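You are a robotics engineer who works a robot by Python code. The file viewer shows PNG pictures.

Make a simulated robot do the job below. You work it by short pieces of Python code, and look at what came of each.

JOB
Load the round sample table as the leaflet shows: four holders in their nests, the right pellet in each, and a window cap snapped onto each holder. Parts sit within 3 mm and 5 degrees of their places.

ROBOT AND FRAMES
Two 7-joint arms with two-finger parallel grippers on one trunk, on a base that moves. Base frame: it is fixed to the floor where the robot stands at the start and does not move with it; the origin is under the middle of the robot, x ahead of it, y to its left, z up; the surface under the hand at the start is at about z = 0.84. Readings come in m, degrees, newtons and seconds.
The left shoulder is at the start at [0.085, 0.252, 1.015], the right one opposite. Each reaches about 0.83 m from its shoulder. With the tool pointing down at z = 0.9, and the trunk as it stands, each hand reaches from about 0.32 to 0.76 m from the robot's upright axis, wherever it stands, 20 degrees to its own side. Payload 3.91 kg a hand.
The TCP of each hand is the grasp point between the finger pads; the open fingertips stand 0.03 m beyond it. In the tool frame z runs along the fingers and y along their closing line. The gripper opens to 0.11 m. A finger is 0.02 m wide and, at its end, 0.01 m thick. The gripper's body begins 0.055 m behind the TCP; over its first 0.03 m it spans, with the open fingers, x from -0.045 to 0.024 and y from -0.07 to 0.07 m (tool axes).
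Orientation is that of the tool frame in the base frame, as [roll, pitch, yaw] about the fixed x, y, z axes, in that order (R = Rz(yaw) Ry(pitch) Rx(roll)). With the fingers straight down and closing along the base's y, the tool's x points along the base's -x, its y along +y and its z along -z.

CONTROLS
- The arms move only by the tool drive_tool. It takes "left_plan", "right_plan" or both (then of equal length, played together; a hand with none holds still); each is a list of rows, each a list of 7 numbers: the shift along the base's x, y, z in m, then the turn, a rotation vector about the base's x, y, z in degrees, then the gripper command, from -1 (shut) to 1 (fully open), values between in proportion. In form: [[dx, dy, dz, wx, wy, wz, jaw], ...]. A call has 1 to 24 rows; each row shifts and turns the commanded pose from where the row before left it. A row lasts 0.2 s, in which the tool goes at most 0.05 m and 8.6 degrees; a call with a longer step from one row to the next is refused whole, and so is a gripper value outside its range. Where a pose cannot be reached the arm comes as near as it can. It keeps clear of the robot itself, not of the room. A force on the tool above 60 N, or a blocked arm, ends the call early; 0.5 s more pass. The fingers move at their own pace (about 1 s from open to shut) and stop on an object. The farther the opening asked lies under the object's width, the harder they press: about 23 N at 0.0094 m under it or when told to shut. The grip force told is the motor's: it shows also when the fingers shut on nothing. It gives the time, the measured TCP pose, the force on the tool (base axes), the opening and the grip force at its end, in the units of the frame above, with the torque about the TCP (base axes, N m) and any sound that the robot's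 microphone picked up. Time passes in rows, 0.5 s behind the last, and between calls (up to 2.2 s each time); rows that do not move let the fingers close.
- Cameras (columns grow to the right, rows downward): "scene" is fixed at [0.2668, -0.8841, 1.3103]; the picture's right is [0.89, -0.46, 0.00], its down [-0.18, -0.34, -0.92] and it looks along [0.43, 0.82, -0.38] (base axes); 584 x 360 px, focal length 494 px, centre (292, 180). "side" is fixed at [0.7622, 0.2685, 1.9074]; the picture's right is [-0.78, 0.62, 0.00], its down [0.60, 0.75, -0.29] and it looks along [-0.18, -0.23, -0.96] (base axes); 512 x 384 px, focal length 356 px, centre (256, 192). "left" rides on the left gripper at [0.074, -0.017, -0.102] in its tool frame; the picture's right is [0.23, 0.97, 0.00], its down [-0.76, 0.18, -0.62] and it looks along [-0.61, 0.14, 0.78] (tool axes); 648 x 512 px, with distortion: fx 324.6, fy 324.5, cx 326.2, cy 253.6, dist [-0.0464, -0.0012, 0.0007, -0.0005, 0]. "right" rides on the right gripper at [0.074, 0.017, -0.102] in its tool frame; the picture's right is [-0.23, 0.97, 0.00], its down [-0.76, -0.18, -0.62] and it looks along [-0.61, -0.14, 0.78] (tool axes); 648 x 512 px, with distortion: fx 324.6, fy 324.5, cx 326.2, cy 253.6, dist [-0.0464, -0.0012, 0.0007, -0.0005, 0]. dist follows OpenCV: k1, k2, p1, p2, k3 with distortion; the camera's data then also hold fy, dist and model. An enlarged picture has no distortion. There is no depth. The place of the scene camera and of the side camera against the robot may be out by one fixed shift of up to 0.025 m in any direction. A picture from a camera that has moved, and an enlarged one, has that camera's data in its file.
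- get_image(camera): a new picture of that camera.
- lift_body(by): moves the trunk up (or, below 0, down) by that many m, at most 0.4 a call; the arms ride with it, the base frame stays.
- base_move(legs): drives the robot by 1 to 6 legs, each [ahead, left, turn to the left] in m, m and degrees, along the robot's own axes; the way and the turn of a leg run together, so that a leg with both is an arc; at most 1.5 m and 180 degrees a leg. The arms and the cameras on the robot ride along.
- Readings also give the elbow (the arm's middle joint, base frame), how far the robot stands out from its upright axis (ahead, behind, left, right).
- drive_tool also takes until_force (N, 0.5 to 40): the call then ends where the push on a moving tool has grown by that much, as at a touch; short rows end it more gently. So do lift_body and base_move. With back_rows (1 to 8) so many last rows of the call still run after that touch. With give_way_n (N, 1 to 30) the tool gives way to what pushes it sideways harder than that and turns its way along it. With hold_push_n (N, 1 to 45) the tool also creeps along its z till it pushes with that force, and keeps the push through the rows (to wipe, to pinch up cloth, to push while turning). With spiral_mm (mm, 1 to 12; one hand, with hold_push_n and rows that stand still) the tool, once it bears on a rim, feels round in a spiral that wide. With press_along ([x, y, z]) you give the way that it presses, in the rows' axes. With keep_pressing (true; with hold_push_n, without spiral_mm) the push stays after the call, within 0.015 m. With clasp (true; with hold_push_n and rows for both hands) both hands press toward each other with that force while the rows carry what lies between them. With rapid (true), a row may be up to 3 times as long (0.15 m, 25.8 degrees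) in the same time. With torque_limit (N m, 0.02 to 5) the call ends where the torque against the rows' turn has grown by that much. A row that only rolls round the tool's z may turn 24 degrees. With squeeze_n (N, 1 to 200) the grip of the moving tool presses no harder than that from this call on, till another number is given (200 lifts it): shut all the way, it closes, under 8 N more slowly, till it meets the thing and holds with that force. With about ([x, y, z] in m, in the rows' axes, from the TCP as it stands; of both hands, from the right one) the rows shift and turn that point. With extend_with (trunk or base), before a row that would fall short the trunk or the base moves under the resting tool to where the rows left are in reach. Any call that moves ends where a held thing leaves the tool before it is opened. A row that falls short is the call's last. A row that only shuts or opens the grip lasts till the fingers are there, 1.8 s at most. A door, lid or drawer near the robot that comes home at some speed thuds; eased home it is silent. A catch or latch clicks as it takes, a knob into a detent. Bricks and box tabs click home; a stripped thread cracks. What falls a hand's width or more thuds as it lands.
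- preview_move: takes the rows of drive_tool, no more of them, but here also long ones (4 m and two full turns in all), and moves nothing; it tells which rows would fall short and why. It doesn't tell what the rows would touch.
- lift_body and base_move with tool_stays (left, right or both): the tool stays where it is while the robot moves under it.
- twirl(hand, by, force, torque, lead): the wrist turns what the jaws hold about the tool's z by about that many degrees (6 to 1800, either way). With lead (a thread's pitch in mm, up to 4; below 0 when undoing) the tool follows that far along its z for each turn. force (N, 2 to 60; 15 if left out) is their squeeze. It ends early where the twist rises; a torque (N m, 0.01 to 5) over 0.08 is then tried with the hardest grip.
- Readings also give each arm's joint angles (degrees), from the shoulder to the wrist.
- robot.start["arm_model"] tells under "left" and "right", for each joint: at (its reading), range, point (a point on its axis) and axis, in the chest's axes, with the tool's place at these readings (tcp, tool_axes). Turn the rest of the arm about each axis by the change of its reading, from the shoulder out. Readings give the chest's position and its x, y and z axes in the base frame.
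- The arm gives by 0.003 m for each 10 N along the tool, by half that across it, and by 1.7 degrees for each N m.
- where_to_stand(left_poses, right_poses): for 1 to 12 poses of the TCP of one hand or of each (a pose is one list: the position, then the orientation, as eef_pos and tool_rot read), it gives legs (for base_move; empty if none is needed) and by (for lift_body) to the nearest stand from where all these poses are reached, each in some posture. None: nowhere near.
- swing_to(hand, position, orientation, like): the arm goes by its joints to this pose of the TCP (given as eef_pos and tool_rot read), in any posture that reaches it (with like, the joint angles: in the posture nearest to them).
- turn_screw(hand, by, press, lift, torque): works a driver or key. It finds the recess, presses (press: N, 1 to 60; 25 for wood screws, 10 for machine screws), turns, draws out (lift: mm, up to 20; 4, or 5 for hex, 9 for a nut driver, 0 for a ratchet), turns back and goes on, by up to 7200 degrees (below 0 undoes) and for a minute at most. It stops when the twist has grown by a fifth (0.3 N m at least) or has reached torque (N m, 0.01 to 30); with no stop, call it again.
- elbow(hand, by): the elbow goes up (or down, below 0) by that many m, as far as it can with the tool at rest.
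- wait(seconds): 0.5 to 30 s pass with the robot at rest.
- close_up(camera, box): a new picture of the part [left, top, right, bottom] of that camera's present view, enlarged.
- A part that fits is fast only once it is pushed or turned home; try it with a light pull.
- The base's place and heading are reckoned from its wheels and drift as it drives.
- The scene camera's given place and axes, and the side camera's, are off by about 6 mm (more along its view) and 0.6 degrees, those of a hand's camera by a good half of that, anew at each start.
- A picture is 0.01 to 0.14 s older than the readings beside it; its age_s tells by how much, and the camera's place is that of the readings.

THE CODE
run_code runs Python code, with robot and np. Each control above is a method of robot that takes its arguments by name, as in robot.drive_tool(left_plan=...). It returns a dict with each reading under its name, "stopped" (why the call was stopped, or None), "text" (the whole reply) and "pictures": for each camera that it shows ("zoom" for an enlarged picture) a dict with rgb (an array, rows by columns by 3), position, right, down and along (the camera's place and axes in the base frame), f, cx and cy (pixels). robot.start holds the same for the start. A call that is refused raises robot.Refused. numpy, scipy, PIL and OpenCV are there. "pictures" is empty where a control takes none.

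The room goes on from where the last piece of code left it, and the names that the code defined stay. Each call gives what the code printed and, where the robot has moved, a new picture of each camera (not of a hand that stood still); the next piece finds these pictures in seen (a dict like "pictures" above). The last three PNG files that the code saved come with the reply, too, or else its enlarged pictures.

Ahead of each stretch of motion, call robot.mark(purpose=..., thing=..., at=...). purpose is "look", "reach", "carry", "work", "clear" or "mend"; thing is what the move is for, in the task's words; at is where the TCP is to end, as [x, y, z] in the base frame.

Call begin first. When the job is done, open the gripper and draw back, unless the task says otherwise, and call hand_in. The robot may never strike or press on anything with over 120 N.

Request:
begin()

```text
The code runs in /workdir/runs/start0.
t: 0.0
left_eef_pos: [0.3341, 0.2751, 1.1871]
left_tool_rot: [180.0, 0.0, 179.9]
left_wrist_force: [1.0, 0.3, 0.5]
left_moment: [-0.04, 0.02, 0.02]
left_finger_gap: 0.11
left_grip_force: 0.1
left_joint angles: [27.6, 133.2, 53.2, 104.6, -34.2, 108.3, -131.1]
left_elbow: [0.1356, 0.4791, 1.257]
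right_eef_pos: [0.4951, -0.0567, 1.1687]
right_tool_rot: [180.0, 0.0, -179.9]
right_wrist_force: [0.3, 0.5, -0.2]
right_moment: [0.0, 0.0, 0.03]
right_finger_gap: 0.1098
right_grip_force: 0.2
right_joint angles: [161.2, 11.3, -83.5, 66.0, -60.5, 115.2, -116.5]
right_elbow: [0.3483, -0.2899, 1.2133]
trunk travel left (down, up): [-0.275, 0.239]
robot x, y, heading: [0.005, 0.0039, -0.0]
stands out: [0.545, 0.319, 0.558, 0.36]
chest position: [0.0688, 0.0019, 1.0262]
chest axes: [[0.82, 0.0, -0.5723], [0.0, 1.0, 0.0], [0.5723, 0.0, 0.82]]
at 0 s; pictures: scene, right, left, side
```

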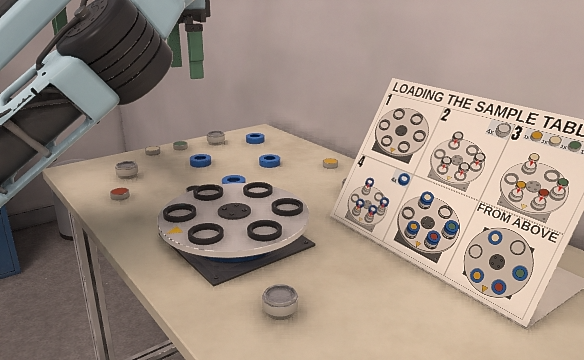

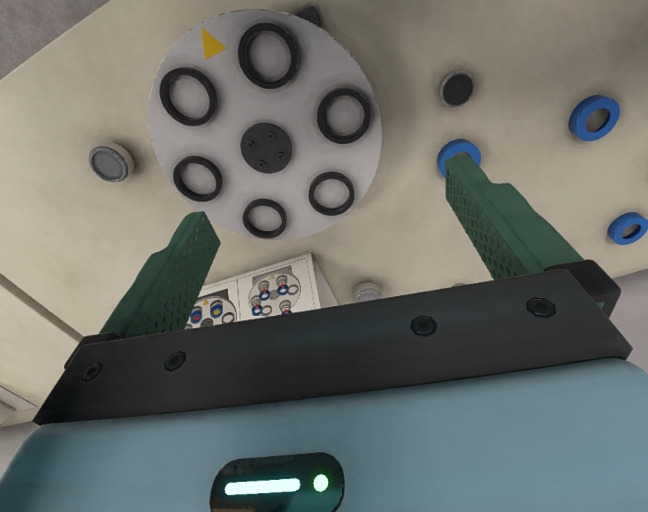

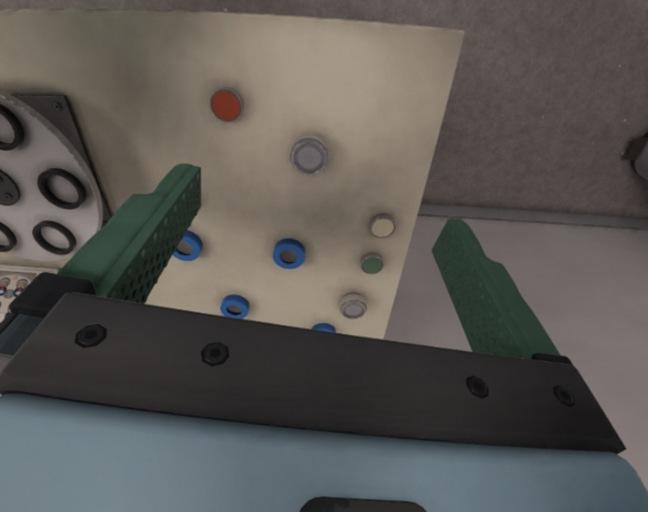

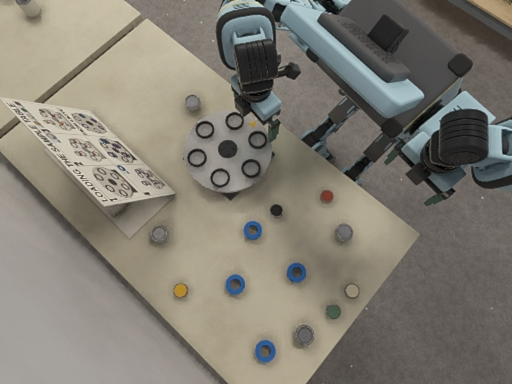

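```python
from PIL import Image
import os
def save(name, rgb): Image.fromarray(np.asarray(rgb).astype(np.uint8)).save(name)
print(robot.start.keys())
r = robot.close_up(camera="scene", box=[330,70,584,335])
print(r['text'])
p=r['pictures']['zoom']; print(p['rgb'].shape, {k:v for k,v in p.items() if k!='rgb'})
save('leaf.png',p['rgb'])
r = robot.close_up(camera="scene", box=[430,85,584,215]); save('leaf2.png',r['pictures']['zoom']['rgb'])
r = robot.close_up(camera="scene", box=[450,195,570,310]); save('leaf3.png',r['pictures']['zoom']['rgb'])
```

```text
dict_keys(['stopped', 'text', 't', 'left_eef_pos', 'left_tool_rot', 'left_wrist_force', 'left_moment', 'left_finger_gap', 'left_grip_force', 'left_joint angles', 'left_elbow', 'right_eef_pos', 'right_tool_rot', 'right_wrist_force', 'right_moment', 'right_finger_gap', 'right_grip_force', 'right_joint angles', 'right_elbow', 'trunk travel left (down, up)', 'robot x, y, heading', 'stands out', 'chest position', 'chest axes', 'pictures', 'arm_model'])
1.36 times; it has an f, cx and cy of its own
(360, 584, 3) {'position': array([ 0.2668, -0.8841,  1.3103]), 'right': array([ 0.8866, -0.4626,  0.    ]), 'down': array([-0.1779, -0.341 , -0.9231]), 'along': array([ 0.427 ,  0.8184, -0.3846]), 'f': 671.8, 'cx': 187.3, 'cy': 149.4, 'age_s': 0.129}
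at 0 s; pictures: leaf.png, leaf2.png, leaf3.png
```

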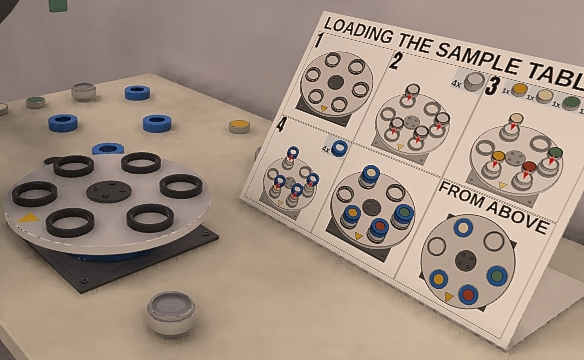

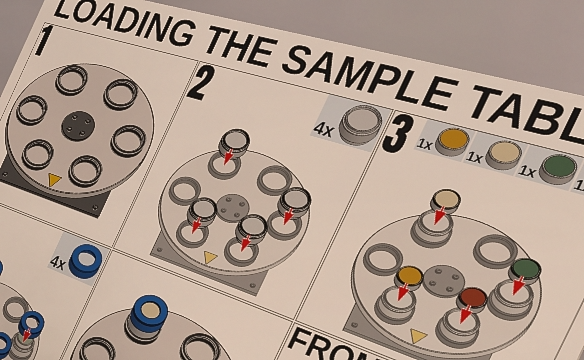

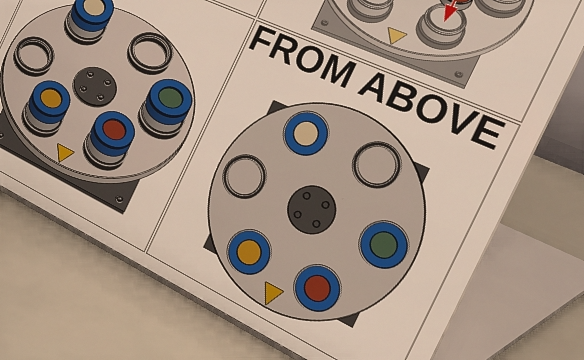

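```python
def cu(cam,box,name=None,scale=1):
    r = robot.close_up(camera=cam, box=box); p=r['pictures']['zoom']
    if name:
        im=Image.fromarray(p['rgb'].astype(np.uint8))
        if scale!=1: im=im.resize((int(im.width*scale),int(im.height*scale)),Image.LANCZOS)
        im.save(name)
    return p
a=cu('scene',[140,165,330,290],'a.png',2)
b=cu('scene',[100,120,350,210],'b.png',2)
c=cu('side',[170,80,290,200],'c.png',2)
```

```text
at 0 s; pictures: a.png, b.png, c.png
```

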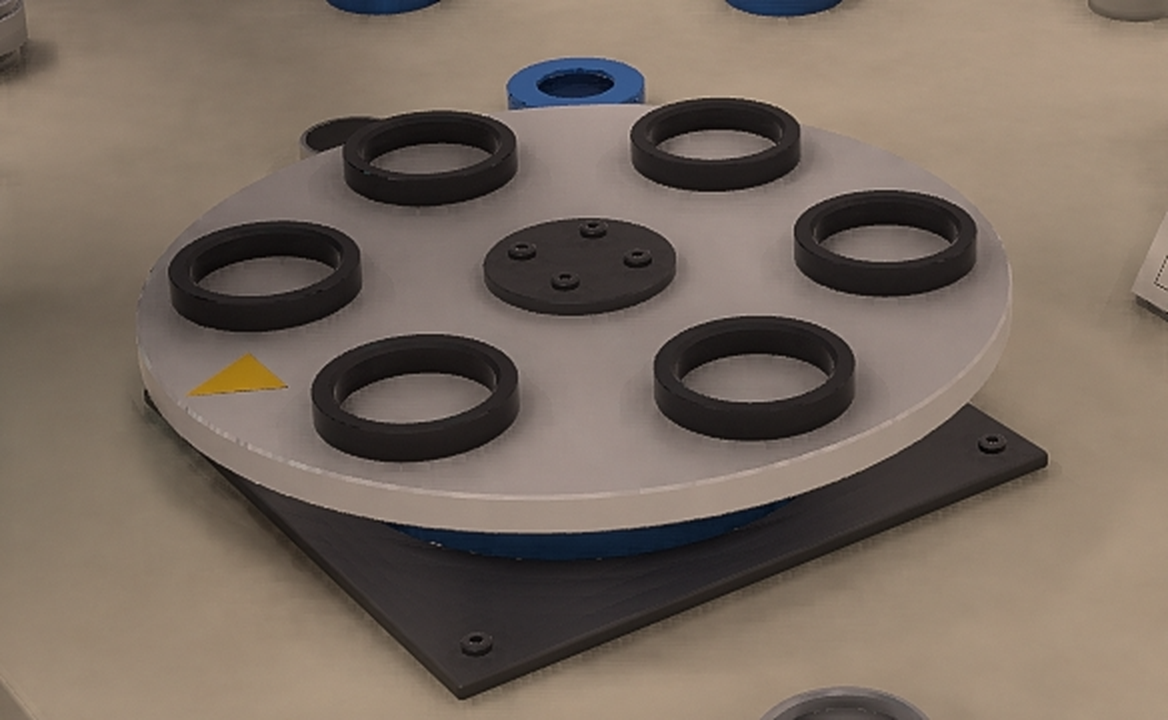

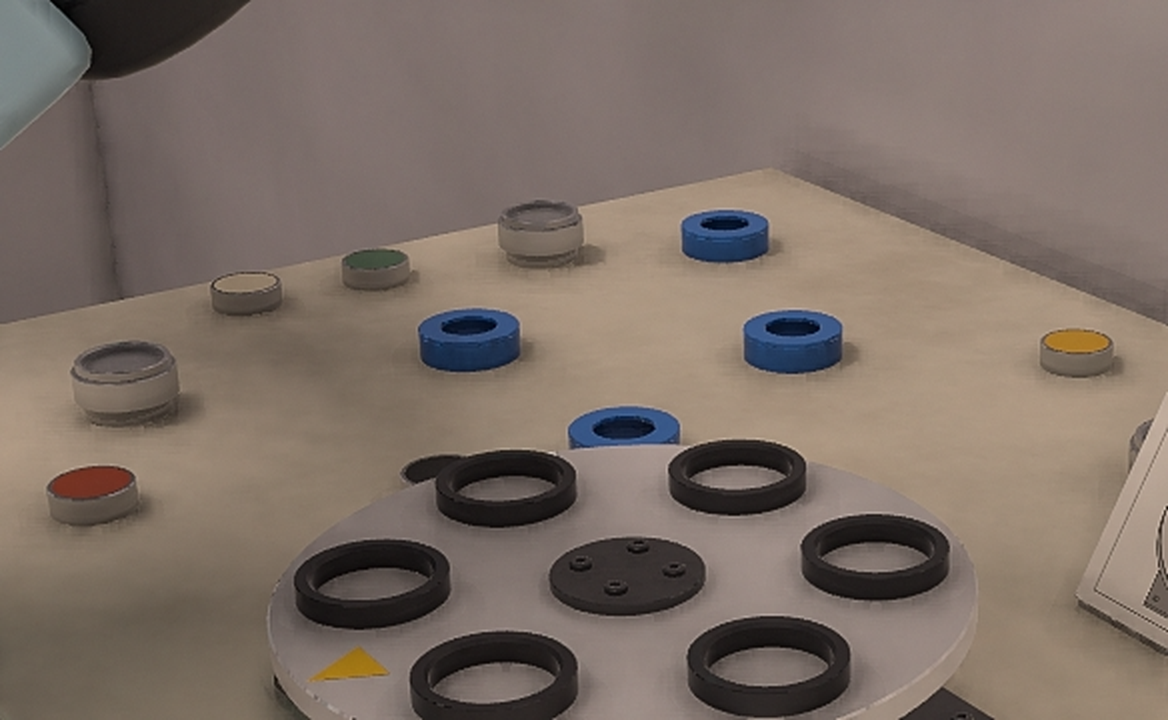

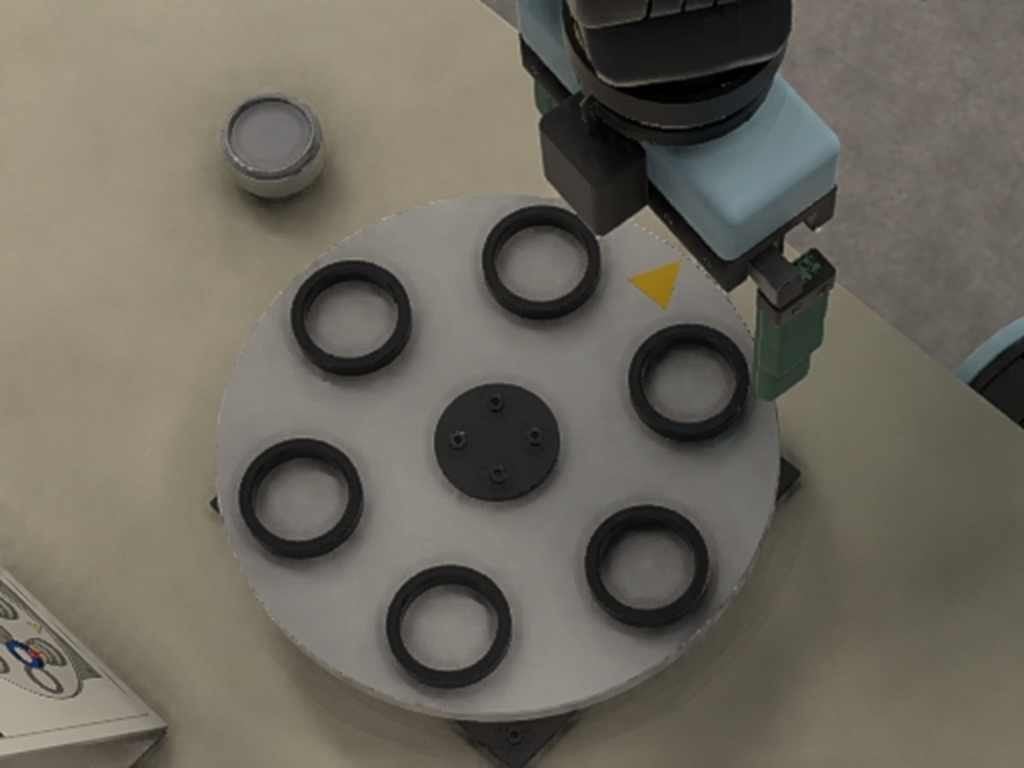

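```python
a=cu('scene',[245,275,315,325],'a.png',1.5)
b=cu('scene',[100,125,230,205],'b.png',2)
c=cu('side',[130,170,380,380],'c.png',2)
```

```text
at 0 s; pictures: a.png, b.png, c.png
```

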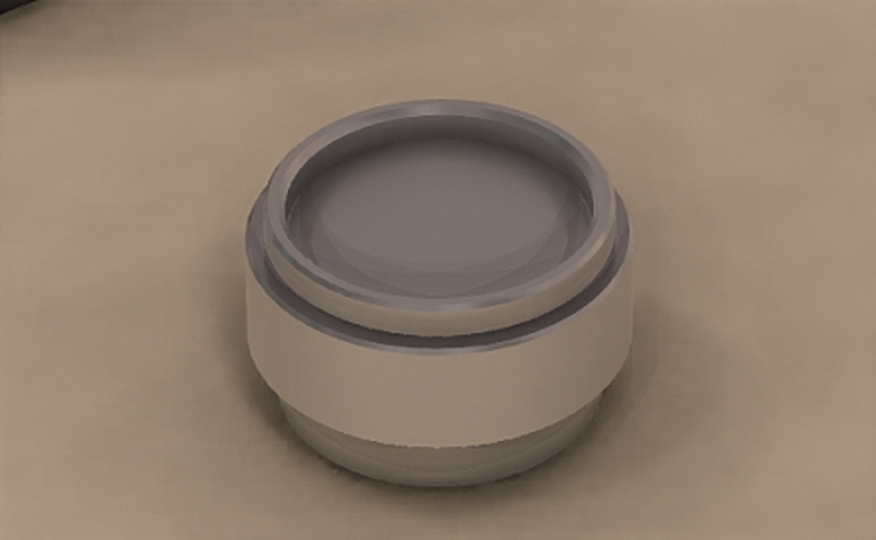

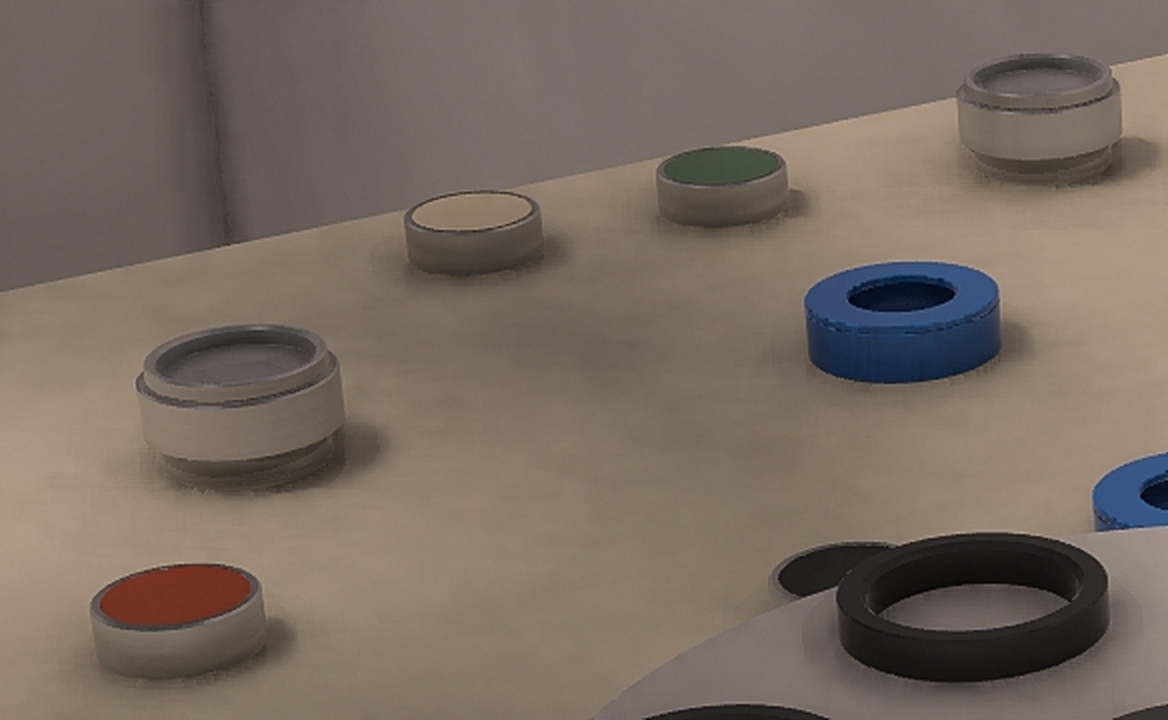

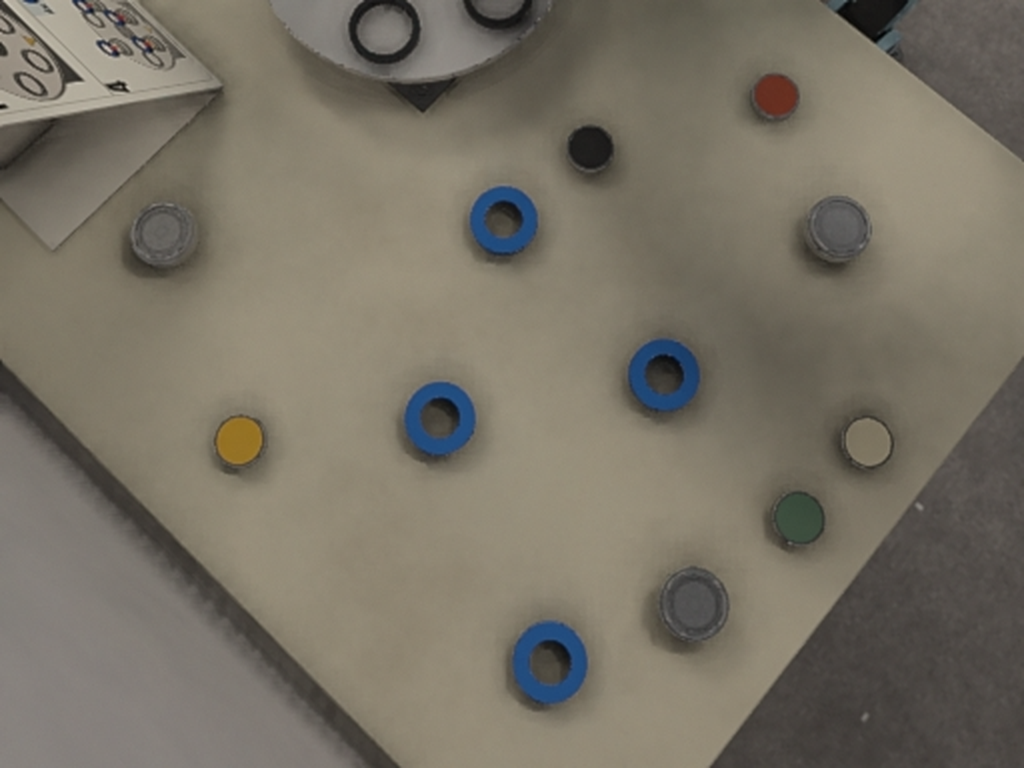

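```python
import cv2
S=robot.start['pictures']
for k,v in S.items(): print(k,{a:b for a,b in v.items() if a!='rgb'})
def ray(p,u,v):
    if 'dist' in p and p['dist'] is not None:
        K=np.array([[p['f'],0,p['cx']],[0,p.get('fy',p['f']),p['cy']],[0,0,1]])
        x,y=cv2.undistortPoints(np.array([[[u,v]]],float),K,np.array(p['dist'],float))[0,0]
    else: x,y=(u-p['cx'])/p['f'],(v-p['cy'])/p['f']
    d=np.array(p['right'])*x+np.array(p['down'])*y+np.array(p['along']); return d/np.linalg.norm(d)
def onz(p,u,v,z):
    d=ray(p,u,v);o=np.array(p['position']);return o+d*(z-o[2])/d[2]
def tri(obs):
    A=np.zeros((3,3));b=np.zeros(3)
    for p,u,v in obs:
        d=ray(p,u,v);M=np.eye(3)-np.outer(d,d);A+=M;b+=M@np.array(p['position'])
    X=np.linalg.solve(A,b)
    return X,[np.linalg.norm(np.cross(X-np.array(p['position']),ray(p,u,v))) for p,u,v in obs]
pts={'hub':dict(scene=(234,210),side=(228,148),right=(266,147)),
'H1':dict(scene=(280,295),side=(192,102),right=(108,162)),
'H2':dict(scene=(126,165),side=(344,232),left=(309,155)),
'H3':dict(scene=(216,135),side=(304,335),left=(353,305)),
'H4':dict(side=(159,234),right=(367,291)),
'red':dict(scene=(120,191),side=(327,196),left=(226,104)),
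'cream':dict(scene=(153,149),side=(352,291),left=(382,225)),
'green':dict(scene=(180,144),side=(333,312),left=(372,263)),
'yellow':dict(scene=(331,161),side=(180,290)),
'black':dict(side=(276,210),right=(457,88)),
'C1':dict(scene=(234,179),side=(252,230),right=(459,158)),
'C2':dict(scene=(200,158),side=(296,272),right=(595,117),left=(289,253)),
'C3':dict(scene=(269,158),side=(235,284),right=(628,228),left=(235,306)),
'C4':dict(scene=(255,136),side=(265,351))}
for k,o in pts.items():
    X,e=tri([(S[c],*uv) for c,uv in o.items()])
    print(k,X.round(4),np.round(e,4))
print(robot.start['arm_model'])
```

```text
scene {'position': array([ 0.2668, -0.8841,  1.3103]), 'right': array([ 0.8866, -0.4626,  0.    ]), 'down': array([-0.1779, -0.341 , -0.9231]), 'along': array([ 0.427 ,  0.8184, -0.3846]), 'f': 494.5, 'cx': 292.0, 'cy': 180.0, 'age_s': 0.129}
right {'position': array([ 0.4208, -0.0394,  1.2713]), 'right': array([2.264e-01, 9.741e-01, 4.000e-04]), 'down': array([ 0.7614, -0.1773,  0.6236]), 'along': array([ 0.6075, -0.1409, -0.7817]), 'f': 324.6, 'cx': 326.2, 'cy': 253.6, 'fy': 324.5, 'dist': array([-0.0464, -0.0012,  0.0007, -0.0005,  0.    ]), 'model': 'radial', 'age_s': 0.117}
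left {'position': array([0.2602, 0.258 , 1.2877]), 'right': array([-0.2284,  0.9735, -0.0013]), 'down': array([0.7605, 0.1793, 0.6241]), 'along': array([ 0.6078,  0.1416, -0.7814]), 'f': 324.6, 'cx': 326.2, 'cy': 253.6, 'fy': 324.5, 'dist': array([-0.0464, -0.0012,  0.0007, -0.0005,  0.    ]), 'model': 'radial', 'age_s': 0.115}
side {'position': array([0.7622, 0.2685, 1.9074]), 'right': array([-0.7826,  0.6225,  0.    ]), 'down': array([ 0.5954,  0.7486, -0.2917]), 'along': array([-0.1816, -0.2283, -0.9565]), 'f': 356.4, 'cx': 256.0, 'cy': 192.0, 'age_s': 0.124}
hub [ 0.5436 -0.1317  0.9155] [0.005  0.0098 0.0101]
H1 [ 0.5271 -0.3494  0.8778] [0.0043 0.0117 0.0121]
H2 [0.4304 0.277  0.8819] [0.0083 0.012  0.0089]
H3 [0.7057 0.4178 0.8746] [0.0107 0.0103 0.0122]
H4 [ 0.8719 -0.0656  0.8303] [0.0023 0.0023]
red [0.3935 0.1638 0.8679] [0.0058 0.0099 0.0072]
cream [0.5238 0.4144 0.8642] [0.0089 0.0102 0.0104]
green [0.6027 0.4237 0.8635] [0.0099 0.0108 0.01  ]
yellow [0.9065 0.1159 0.8711] [0.0052 0.0052]
black [0.5435 0.0985 0.8319] [0.0032 0.0032]
C1 [0.6344 0.1021 0.8665] [0.0106 0.0127 0.0155]
C2 [0.6109 0.2757 0.8626] [0.0137 0.0127 0.0115 0.0056]
C3 [0.7514 0.2215 0.8996] [0.0357 0.0366 0.0825 0.0352]
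C4 [0.8165 0.3868 0.8742] [0.0074 0.0074]
{'left': {'at': [27.65, 133.24, 53.2, 104.64, -34.25, 108.35, -131.13], 'range': [[-66.0, 170.0], [-23.0, 147.0], [-147.0, 147.0], [2.0, 144.0], [-164.0, 164.0], [-115.0, 115.0], [-172.0, 172.0]], 'point': [[0.02, 0.182, 0.0], [0.02, 0.252, 0.0], [-0.0117, 0.3247, 0.0606], [-0.078, 0.478, 0.2258], [-0.0526, 0.4247, 0.3099], [0.0167, 0.2754, 0.4385], [0.0482, 0.2754, 0.3934]], 'axis': [[0.0, -1.0, 0.0], [0.8858, 0.0, 0.464], [0.3179, -0.7285, -0.6068], [0.9118, 0.4103, -0.015], [-0.3318, 0.7149, -0.6155], [0.6176, 0.6578, 0.4311], [-0.5724, 0.0, 0.82]], 'slides': [False, False, False, False, False, False, False], 'tcp': [0.1254, 0.2754, 0.2827], 'tool_axes': [[-0.82, -0.0001, -0.5724], [-0.0001, 1.0, 0.0], [0.5724, 0.0, -0.82]]}, 'right': {'at': [161.22, 11.34, -83.47, 66.0, -60.51, 115.16, -116.51], 'range': [[-66.0, 170.0], [-23.0, 147.0], [-147.0, 147.0], [2.0, 144.0], [-164.0, 164.0], [-115.0, 115.0], [-172.0, 172.0]], 'point': [[0.02, -0.182, 0.0], [0.02, -0.252, 0.0], [0.0515, -0.2716, 0.0927], [0.1237, -0.2882, 0.3156], [0.1415, -0.2258, 0.3953], [0.1598, -0.0566, 0.5165], [0.1913, -0.0566, 0.4714]], 'axis': [[0.0, -1.0, 0.0], [0.9468, 0.0, -0.322], [0.3157, -0.1966, 0.9283], [-0.9478, -0.1115, 0.2987], [0.0875, 0.81, 0.5799], [-0.7335, 0.4463, -0.5127], [0.5729, 0.0, -0.8196]], 'slides': [False, False, False, False, False, False, False], 'tcp': [0.2686, -0.0566, 0.3607], 'tool_axes': [[-0.8196, -0.0001, -0.5729], [0.0, 1.0, -0.0001], [0.5729, 0.0, -0.8196]]}}
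at 0 s; pictures: none, as the robot has not moved
```

```python
a=cu('right',[140,0,400,250],'a.png',1.5)
b=cu('right',[420,55,648,255],'b.png',1.5)
c=cu('left',[170,75,420,335],'c.png',1.5)
print({k:v for k,v in a.items() if k!='rgb'},a['rgb'].shape)
```

```text
{'position': array([ 0.4208, -0.0394,  1.2713]), 'right': array([2.264e-01, 9.741e-01, 4.000e-04]), 'down': array([ 0.7614, -0.1773,  0.6236]), 'along': array([ 0.6075, -0.1409, -0.7817]), 'f': 631.9, 'cx': 440.0, 'cy': 520.2, 'age_s': 0.117} (513, 648, 3)
at 0 s; pictures: a.png, b.png, c.png
```

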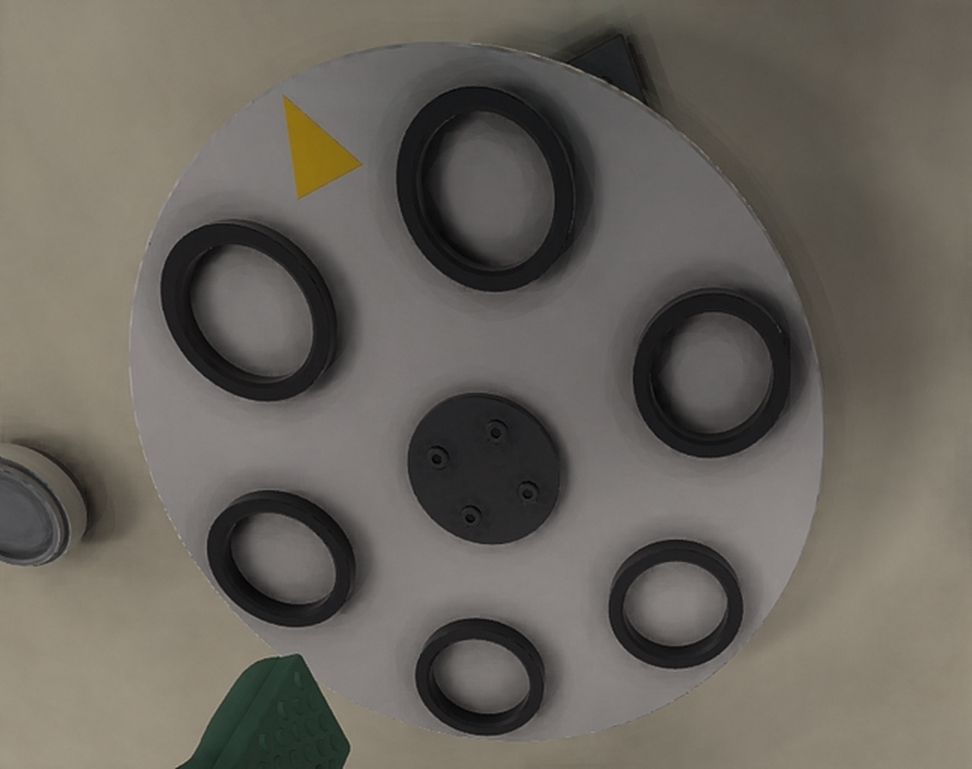

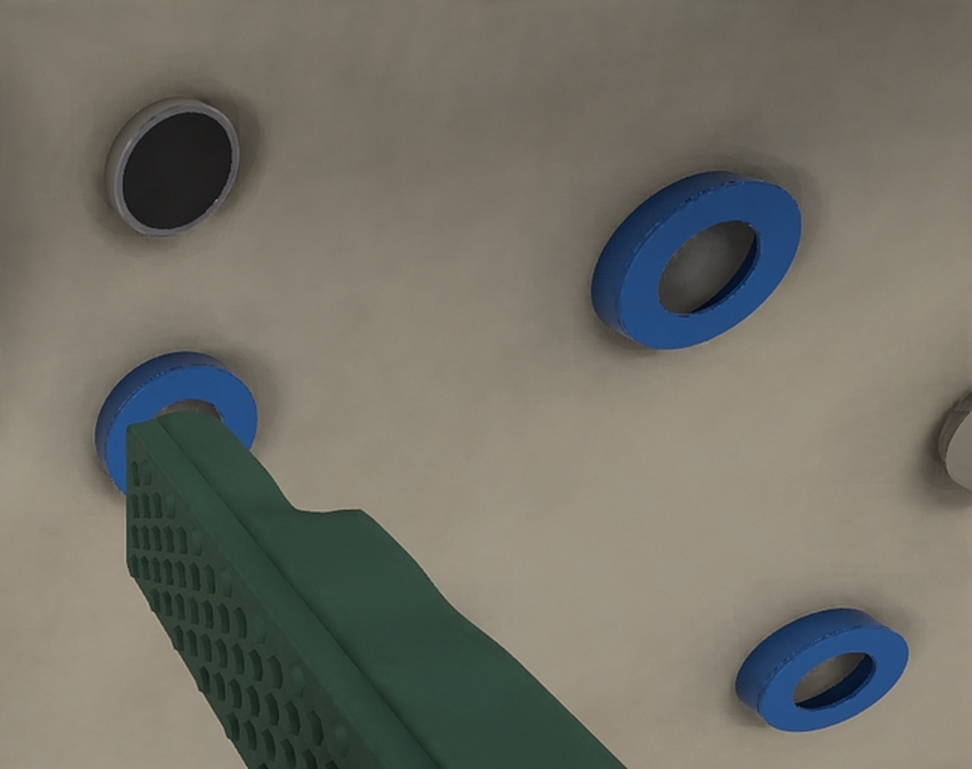

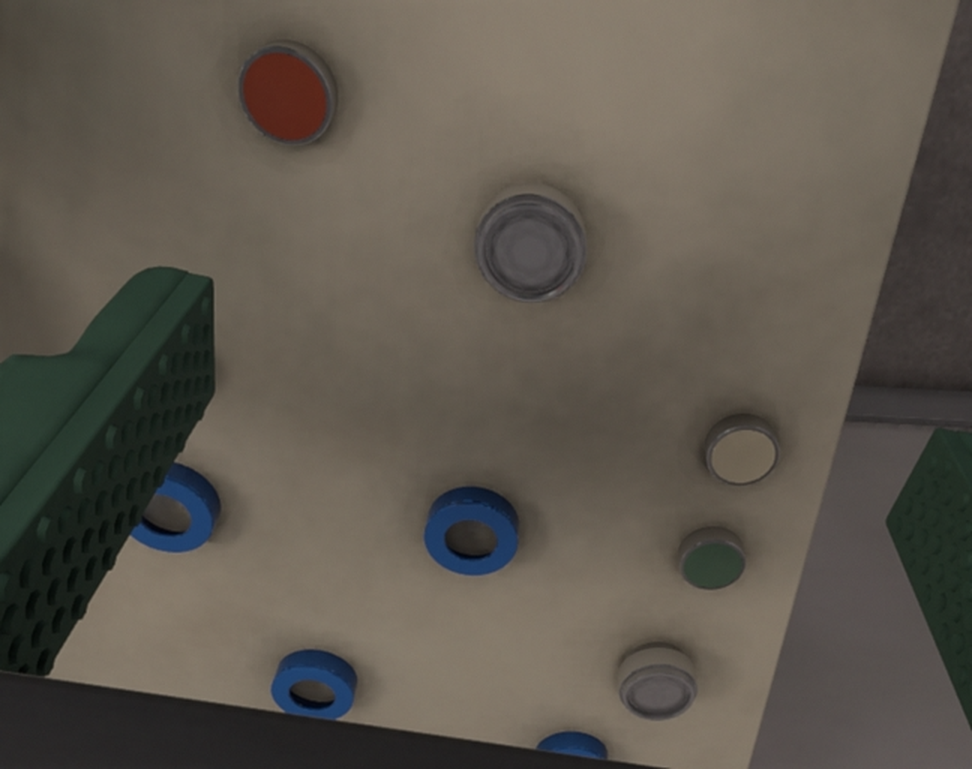

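```python
def zoom(cam,u,v,w):
    W,H={'scene':(584,360),'side':(512,384),'left':(648,512),'right':(648,512)}[cam]
    h=w*H/W
    l=min(max(u-w/2,0),W-w);t=min(max(v-h/2,0),H-h)
    p=robot.close_up(camera=cam,box=[float(l),float(t),float(l+w),float(t+h)])['pictures']['zoom']
    p['cam']=cam
    return p
def proj(p,X):
    X=np.atleast_2d(X)-np.array(p['position'])
    z=X@np.array(p['along']);x=X@np.array(p['right'])/z;y=X@np.array(p['down'])/z
    if p.get('dist') is not None:
        k1,k2,p1,p2,k3=p['dist'];r2=x*x+y*y;s=1+k1*r2+k2*r2*r2
        x,y=x*s+2*p1*x*y+p2*(r2+2*x*x),y*s+p1*(r2+2*y*y)+2*p2*x*y
    return np.c_[x*p['f']+p['cx'],y*p.get('fy',p['f'])+p['cy']]
def px2px(p,q,u,v):
    return proj(q,np.array(p['position'])+ray(p,u,v))[0]
pts['C3']=dict(scene=(269,158),side=(235,284),left=(235,306))
pts['C4']=dict(scene=(255,136),side=(265,351),right=(628,228))
pts['C1']['left']=(186,245)
# nests: N0 at +30 deg from the arrow (ccw) ...
pts['N0']=dict(scene=(206,233),side=(234,121),right=(188,96))
pts['N1']=dict(scene=(264,230),side=(205,130),right=(198,178))
pts['N2']=dict(scene=(287,206),side=(197,158),right=(264,217))
pts['N3']=dict(scene=(258,189),side=(220,178),right=(331,193))
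pts['N4']=dict(scene=(208,192),side=(251,169),right=(344,115),left=(54,237))
pts['N5']=dict(scene=(180,212),side=(258,140),right=(269,55),left=(62,189))
pts['arrow']=dict(scene=(175,231),side=(252,124),right=(212,44))
Z={}
for k,o in pts.items():
    for c,(u,v) in o.items():
        p=zoom(c,u,v,{'scene':100,'side':86,'left':110,'right':110}[c])
        p['seed']=px2px(S[c],p,u,v)
        Z[k,c]=p
def sheet(keys,name,n=8,sz=150,draw=None,half=170):
    tiles=[]
    for key in keys:
        p=Z[key];im=p['rgb'].astype(np.uint8).copy()
        if draw: draw(key,im)
        u,v=p['seed'].astype(int)
        im=cv2.copyMakeBorder(im,half,half,half,half,cv2.BORDER_CONSTANT)[v:v+2*half,u:u+2*half]
        im=cv2.resize(im,(sz,sz),interpolation=cv2.INTER_AREA)
        cv2.putText(im,'%s %s'%key[:2],(2,12),0,0.4,(255,255,255),1);tiles.append(im)
    while len(tiles)%n: tiles.append(np.zeros_like(tiles[0]))
    save(name,np.vstack([np.hstack(tiles[i:i+n]) for i in range(0,len(tiles),n)]))
sheet(list(Z),'a.png',n=9)
```

```text
at 0 s; pictures: a.png
```

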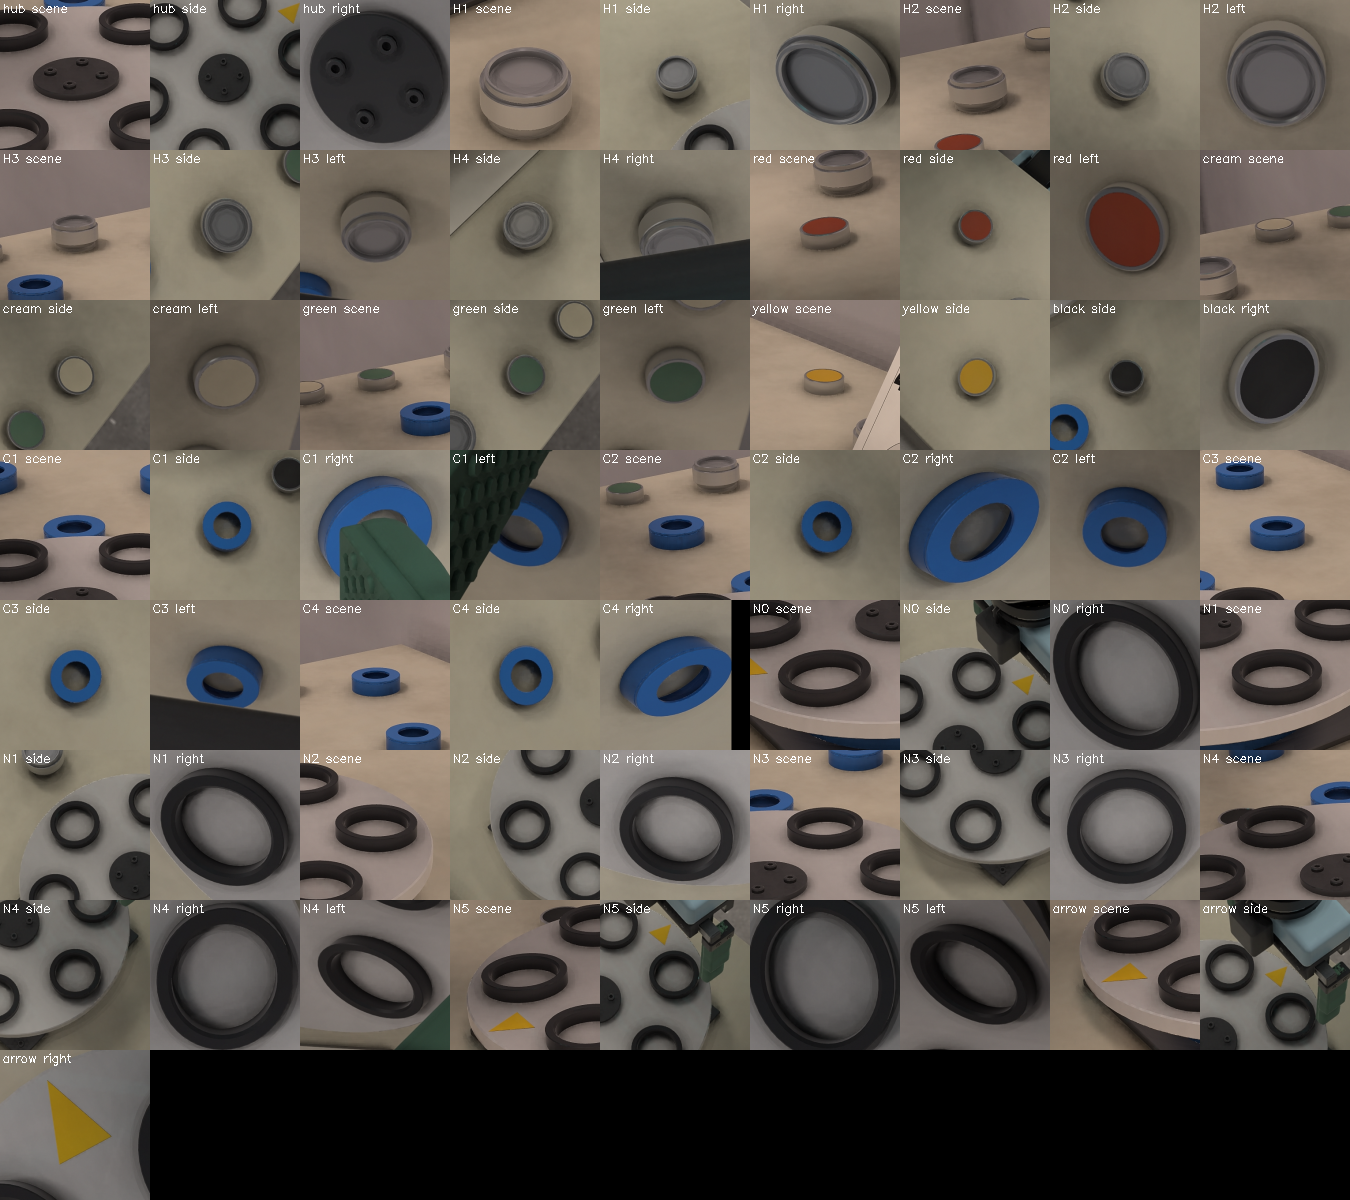

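```python
from scipy import ndimage as ndi
from scipy.optimize import least_squares
from scipy.spatial.transform import Rotation as Rot
def kind(k):
    if k[0]=='N': return 'nest'
    if k[0]=='C': return 'cap'
    if k[0]=='H': return 'holder'
    if k=='hub': return 'hub'
    if k=='arrow': return 'arrow'
    return 'pellet'
def refine(field,cnt,w=4,sign=-1):
    # move contour points to the steepest gradient along normals
    c=cnt.astype(float);n=len(c)
    cs=ndi.gaussian_filter1d(c,3,axis=0,mode='wrap')
    t=np.roll(cs,-1,0)-np.roll(cs,1,0);t/=np.linalg.norm(t,axis=1)[:,None]+1e-9
    nr=np.c_[t[:,1],-t[:,0]]
    if np.mean(np.sum(nr*(cs-cs.mean(0)),1))<0: nr=-nr
    s=np.arange(-w,w+.01,.25)
    P=cs[:,None,:]+nr[:,None,:]*s[None,:,None]
    V=ndi.map_coordinates(field,[P[...,1],P[...,0]],order=1,mode='nearest')
    G=np.gradient(ndi.gaussian_filter1d(V,3,axis=1),axis=1)*sign
    i=G.argmax(1)
    return cs+nr*s[i][:,None]
def outline(p,k,seed=None,npts=60):
    im=cv2.GaussianBlur(p['rgb'].astype(np.float32),(0,0),1.0)
    R,G,B=im[...,0],im[...,1],im[...,2];L=im.mean(2)
    u,v=(p['seed'] if seed is None else seed).astype(int);kd=kind(k)
    if kd=='cap': f=(B-R)/(L+10);m=f>0.35;field=B-R
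    elif kd in('nest','hub') or k=='black':
        bg=np.percentile(L[max(v-150,0):v+150,max(u-150,0):u+150],75)
        m=L<bg*0.5;field=-L
    elif k=='red': f=(R-G)/(L+10);m=f>0.45;field=f
    elif k=='green': f=(G-R)/(L+10);m=f>0.1;field=f
    elif k in('yellow','arrow'): f=(R-B)/(L+10);m=f>0.65;field=f
    elif k=='cream':
        f=(R-B)/(L+10);f0=f[v-3:v+4,u-3:u+4].mean();L0=L[v-3:v+4,u-3:u+4].mean();m=(f>f0*0.7)&(L>0.85*L0);field=f
    m=ndi.binary_opening(m,iterations=1)
    lab,n=ndi.label(m);best=None
    for i in range(1,n+1):
        mi=ndi.binary_fill_holes(lab==i)
        if mi.sum()<200: continue
        ys,xs=np.nonzero(mi);d=np.min((xs-u)**2+(ys-v)**2)
        if best is None or d<best[0]: best=(d,mi)
    cs,_=cv2.findContours(best[1].astype(np.uint8),cv2.RETR_EXTERNAL,cv2.CHAIN_APPROX_NONE)
    c=max(cs,key=len)[:,0,:]
    c=refine(field,c,3)
    H,W=L.shape
    c=c[(c[:,0]>3)&(c[:,1]>3)&(c[:,0]<W-4)&(c[:,1]<H-4)]
    return c[np.linspace(0,len(c)-1,npts).astype(int)]
E={}
for (k,c),p in Z.items():
    if kind(k) in('holder','arrow'): continue
    try: E[k,c]=outline(p,k)
    except Exception as e: print(k,c,e)
def dr(key,im):
    for u,v in E[key]: cv2.circle(im,(int(round(u)),int(round(v))),2,(0,255,0),-1)
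sheet(list(E),'a.png',n=8,sz=170,draw=dr)
```

```text
at 0 s; pictures: a.png
```

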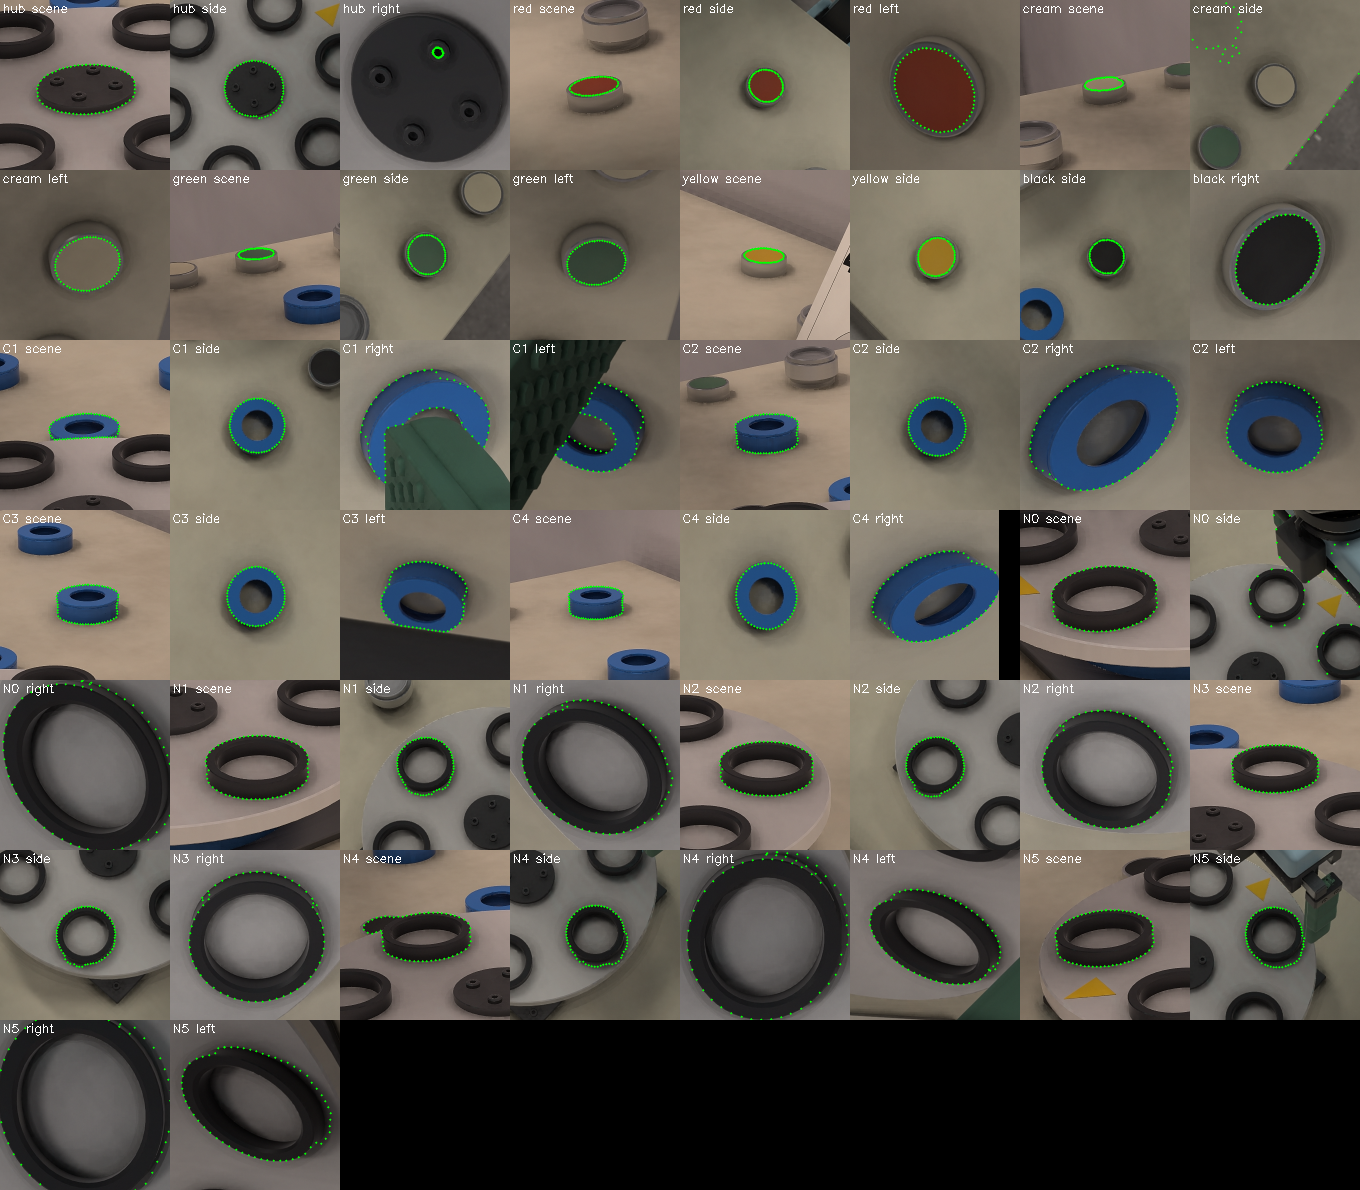

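```python
for key in [('hub','right'),('cream','side'),('N0','side')]: E.pop(key,None)
PAR={}
for c in ['scene','side','left','right']:
    for i in range(6): PAR['%s%d'%(c,i)]=0.0
for i in range(3): PAR['sh%d'%i]=0.0
PAR.update(z0=0.84,hp=0.012,rp=0.015,hc=0.016,rc=0.024,zd=0.885,hn=0.01,rn=0.028,hh=0.004,rh=0.028,Rn=0.09,an=np.radians(225),tx=0.5436,ty=-0.1317)
for k,o in pts.items():
    if kind(k) in('pellet','cap','holder'):
        X=onz(S['side'],*o['side'],0.86);PAR[k+'x'],PAR[k+'y']=X[:2]
X=onz(S['side'],*pts['N0']['side'],0.9)-onz(S['side'],*pts['hub']['side'],0.9);print(X,np.degrees(np.arctan2(X[1],X[0])))
PAR['an']=np.arctan2(X[1],X[0]);PAR['Rn']=np.linalg.norm(X)
def cam(p,P=None):
    P=PAR if P is None else P
    c=p['cam'];M=np.c_[p['right'],p['down'],p['along']]
    u,_,vt=np.linalg.svd(M);M=u@vt
    t=np.array([P[c+str(i)] for i in range(3)]);w=np.array([P[c+str(i)] for i in range(3,6)])
    o=np.array(p['position'])+M@t
    if c in('scene','side'): o=o+np.array([P['sh0'],P['sh1'],P['sh2']])
    M=M@Rot.from_rotvec(w).as_matrix()
    q=dict(p);q.update(position=o,right=M[:,0],down=M[:,1],along=M[:,2]);return q
def planepts(q,uv,z):
    x=(uv[:,0]-q['cx'])/q['f'];y=(uv[:,1]-q['cy'])/q['f']
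    d=x[:,None]*q['right']+y[:,None]*q['down']+q['along']
    return q['position'][:2]+d[:,:2]*((z-q['position'][2])/d[:,2])[:,None]
def sil(q,uv,c,r,z0,z1):
    A=planepts(q,uv,z0)-c
    if z1==z0: return np.linalg.norm(A,axis=1)-r
    B=planepts(q,uv,z1)-c;D=B-A
    s=np.clip(-np.sum(A*D,1)/(np.sum(D*D,1)+1e-15),0,1)
    return np.linalg.norm(A+s[:,None]*D,axis=1)-r
def silpx(q,uv,*a):
    f=sil(q,uv,*a);gx=sil(q,uv+[.5,0],*a)-f;gy=sil(q,uv+[0,.5],*a)-f
    return f/(2*np.hypot(gx,gy)+1e-12)
def geom(k,P=None):
    P=PAR if P is None else P
    kd=kind(k)
    if kd=='pellet': z=P['z0']+P['hp'];return np.array([P[k+'x'],P[k+'y']]),P['rp'],z,z
    if kd=='cap': return np.array([P[k+'x'],P[k+'y']]),P['rc'],P['z0'],P['z0']+P['hc']
    if kd=='hub': return np.array([P['tx'],P['ty']]),P['rh'],P['zd'],P['zd']+P['hh']
    if kd=='nest':
        a=P['an']+int(k[1])*np.pi/3
        return np.array([P['tx']+P['Rn']*np.cos(a),P['ty']+P['Rn']*np.sin(a)]),P['rn'],P['zd'],P['zd']+P['hn']
PRI={}
for c in ['scene','side']:
    for i,s in enumerate([.004,.004,.008,.007,.007,.007]): PRI[c+str(i)]=(0,s)
for c in ['left','right']:
    for i,s in enumerate([.0022,.0022,.004,.004,.004,.004]): PRI[c+str(i)]=(0,s)
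for i in range(3): PRI['sh%d'%i]=(0,.012)
EXTRA=[]
def solve(names=None,fs=1.5,sig=1.5,nfev=40):
    names=names or [n for n in PAR if n[0]!='H' or n in USEH]
    def fun(x):
        P=dict(PAR);P.update(zip(names,x));out=[]
        for key,uv in E.items():
            r=silpx(cam(Z[key],P),uv,*geom(key[0],P))
            r=np.sign(r)*fs*np.sqrt(np.log1p((r/fs)**2))
            out.append(r/sig/np.sqrt(len(uv)/12))
        out.append([(P[n]-m)/s for n,(m,s) in PRI.items()])
        for f in EXTRA: out.append(f(P))
        return np.concatenate(out)
    r=least_squares(fun,[PAR[n] for n in names],x_scale=0.005,max_nfev=nfev)
    PAR.update(zip(names,r.x))
    C=np.linalg.pinv(r.jac.T@r.jac)
    return r.cost,dict(zip(names,np.sqrt(np.diag(C))))
USEH=set()
import time;t=time.time()
print(solve(fs=100,sig=5,nfev=15)[0],time.time()-t)
print(solve(fs=6,nfev=15)[0])
c,sd=solve(fs=1.5);print(c,time.time()-t)
for n in sd: print(n,round(PAR[n],4),round(sd[n],4),end=' | ')
print()
for key,uv in E.items(): print(key,np.median(np.abs(silpx(cam(Z[key]),uv,*geom(key[0])))).round(2),end=' ')
```

```text
[-0.0705654  -0.06179264  0.        ] -138.79204441606404
5566.882744386759 16.936241388320923
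2244.8665971651512
281.7260143858195 49.75712776184082
scene0 0.0013 0.0033 | scene1 0.0016 0.0036 | scene2 0.0009 0.0056 | scene3 -0.0023 0.0007 | scene4 0.0062 0.0021 | scene5 -0.0022 0.001 | side0 0.0017 0.0033 | side1 -0.0009 0.0036 | side2 -0.001 0.0055 | side3 0.0046 0.0028 | side4 0.0009 0.0027 | side5 0.0006 0.0023 | left0 -0.0008 0.0018 | left1 -0.0019 0.0017 | left2 -0.0004 0.0027 | left3 0.0032 0.0022 | left4 -0.0012 0.0022 | left5 0.0021 0.0019 | right0 0.0017 0.0018 | right1 0.0019 0.0017 | right2 -0.0011 0.0028 | right3 -0.0005 0.0016 | right4 0.0003 0.0016 | right5 -0.0007 0.0018 | sh0 -0.0084 0.0042 | sh1 -0.0047 0.0044 | sh2 -0.0096 0.0042 | z0 0.8442 0.0035 | hp 0.0135 0.0002 | rp 0.0174 0.0001 | hc 0.0169 0.0003 | rc 0.027 0.0002 | zd 0.9017 0.0032 | hn 0.0094 0.0002 | rn 0.0288 0.0002 | hh 0.0044 0.0003 | rh 0.0298 0.0003 | Rn 0.0957 0.0005 | an -2.4502 0.0023 | tx 0.5416 0.0025 | ty -0.137 0.0021 | redx 0.3886 0.0022 | redy 0.1573 0.0017 | creamx 0.5195 0.0025 | creamy 0.4091 0.0024 | greenx 0.5985 0.0027 | greeny 0.4175 0.0025 | yellowx 0.8979 0.0038 | yellowy 0.1066 0.002 | blackx 0.5382 0.0024 | blacky 0.0955 0.0017 | C1x 0.6314 0.0027 | C1y 0.0984 0.0018 | C2x 0.6094 0.0027 | C2y 0.2725 0.002 | C3x 0.7666 0.0032 | C3y 0.1893 0.0019 | C4x 0.8094 0.0035 | C4y 0.3782 0.0024 | 
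('hub', 'scene') 0.13 ('hub', 'side') 0.13 ('red', 'scene') 0.16 ('red', 'side') 0.23 ('red', 'left') 0.16 ('cream', 'scene') 0.66 ('cream', 'left') 0.42 ('green', 'scene') 0.48 ('green', 'side') 0.12 ('green', 'left') 0.5 ('yellow', 'scene') 0.42 ('yellow', 'side') 0.14 ('black', 'side') 0.11 ('black', 'right') 0.2 ('C1', 'scene') 0.47 ('C1', 'side') 0.44 ('C1', 'right') 5.81 ('C1', 'left') 5.49 ('C2', 'scene') 0.14 ('C2', 'side') 0.49 ('C2', 'right') 0.38 ('C2', 'left') 0.26 ('C3', 'scene') 0.14 ('C3', 'side') 0.32 ('C3', 'left') 0.31 ('C4', 'scene') 0.3 ('C4', 'side') 0.43 ('C4', 'right') 0.29 ('N0', 'scene') 0.17 ('N0', 'right') 0.47 ('N1', 'scene') 0.15 ('N1', 'side') 0.2 ('N1', 'right') 0.24 ('N2', 'scene') 0.15 ('N2', 'side') 0.11 ('N2', 'right') 0.26 ('N3', 'scene') 0.14 ('N3', 'side') 0.17 ('N3', 'right') 0.33 ('N4', 'scene') 0.25 ('N4', 'side') 0.41 ('N4', 'right') 3.3 ('N4', 'left') 169.88 ('N5', 'scene') 0.17 ('N5', 'side') 0.42 ('N5', 'right') 1.0 ('N5', 'left') 311.73
at 0 s; pictures: none, as the robot has not moved
```

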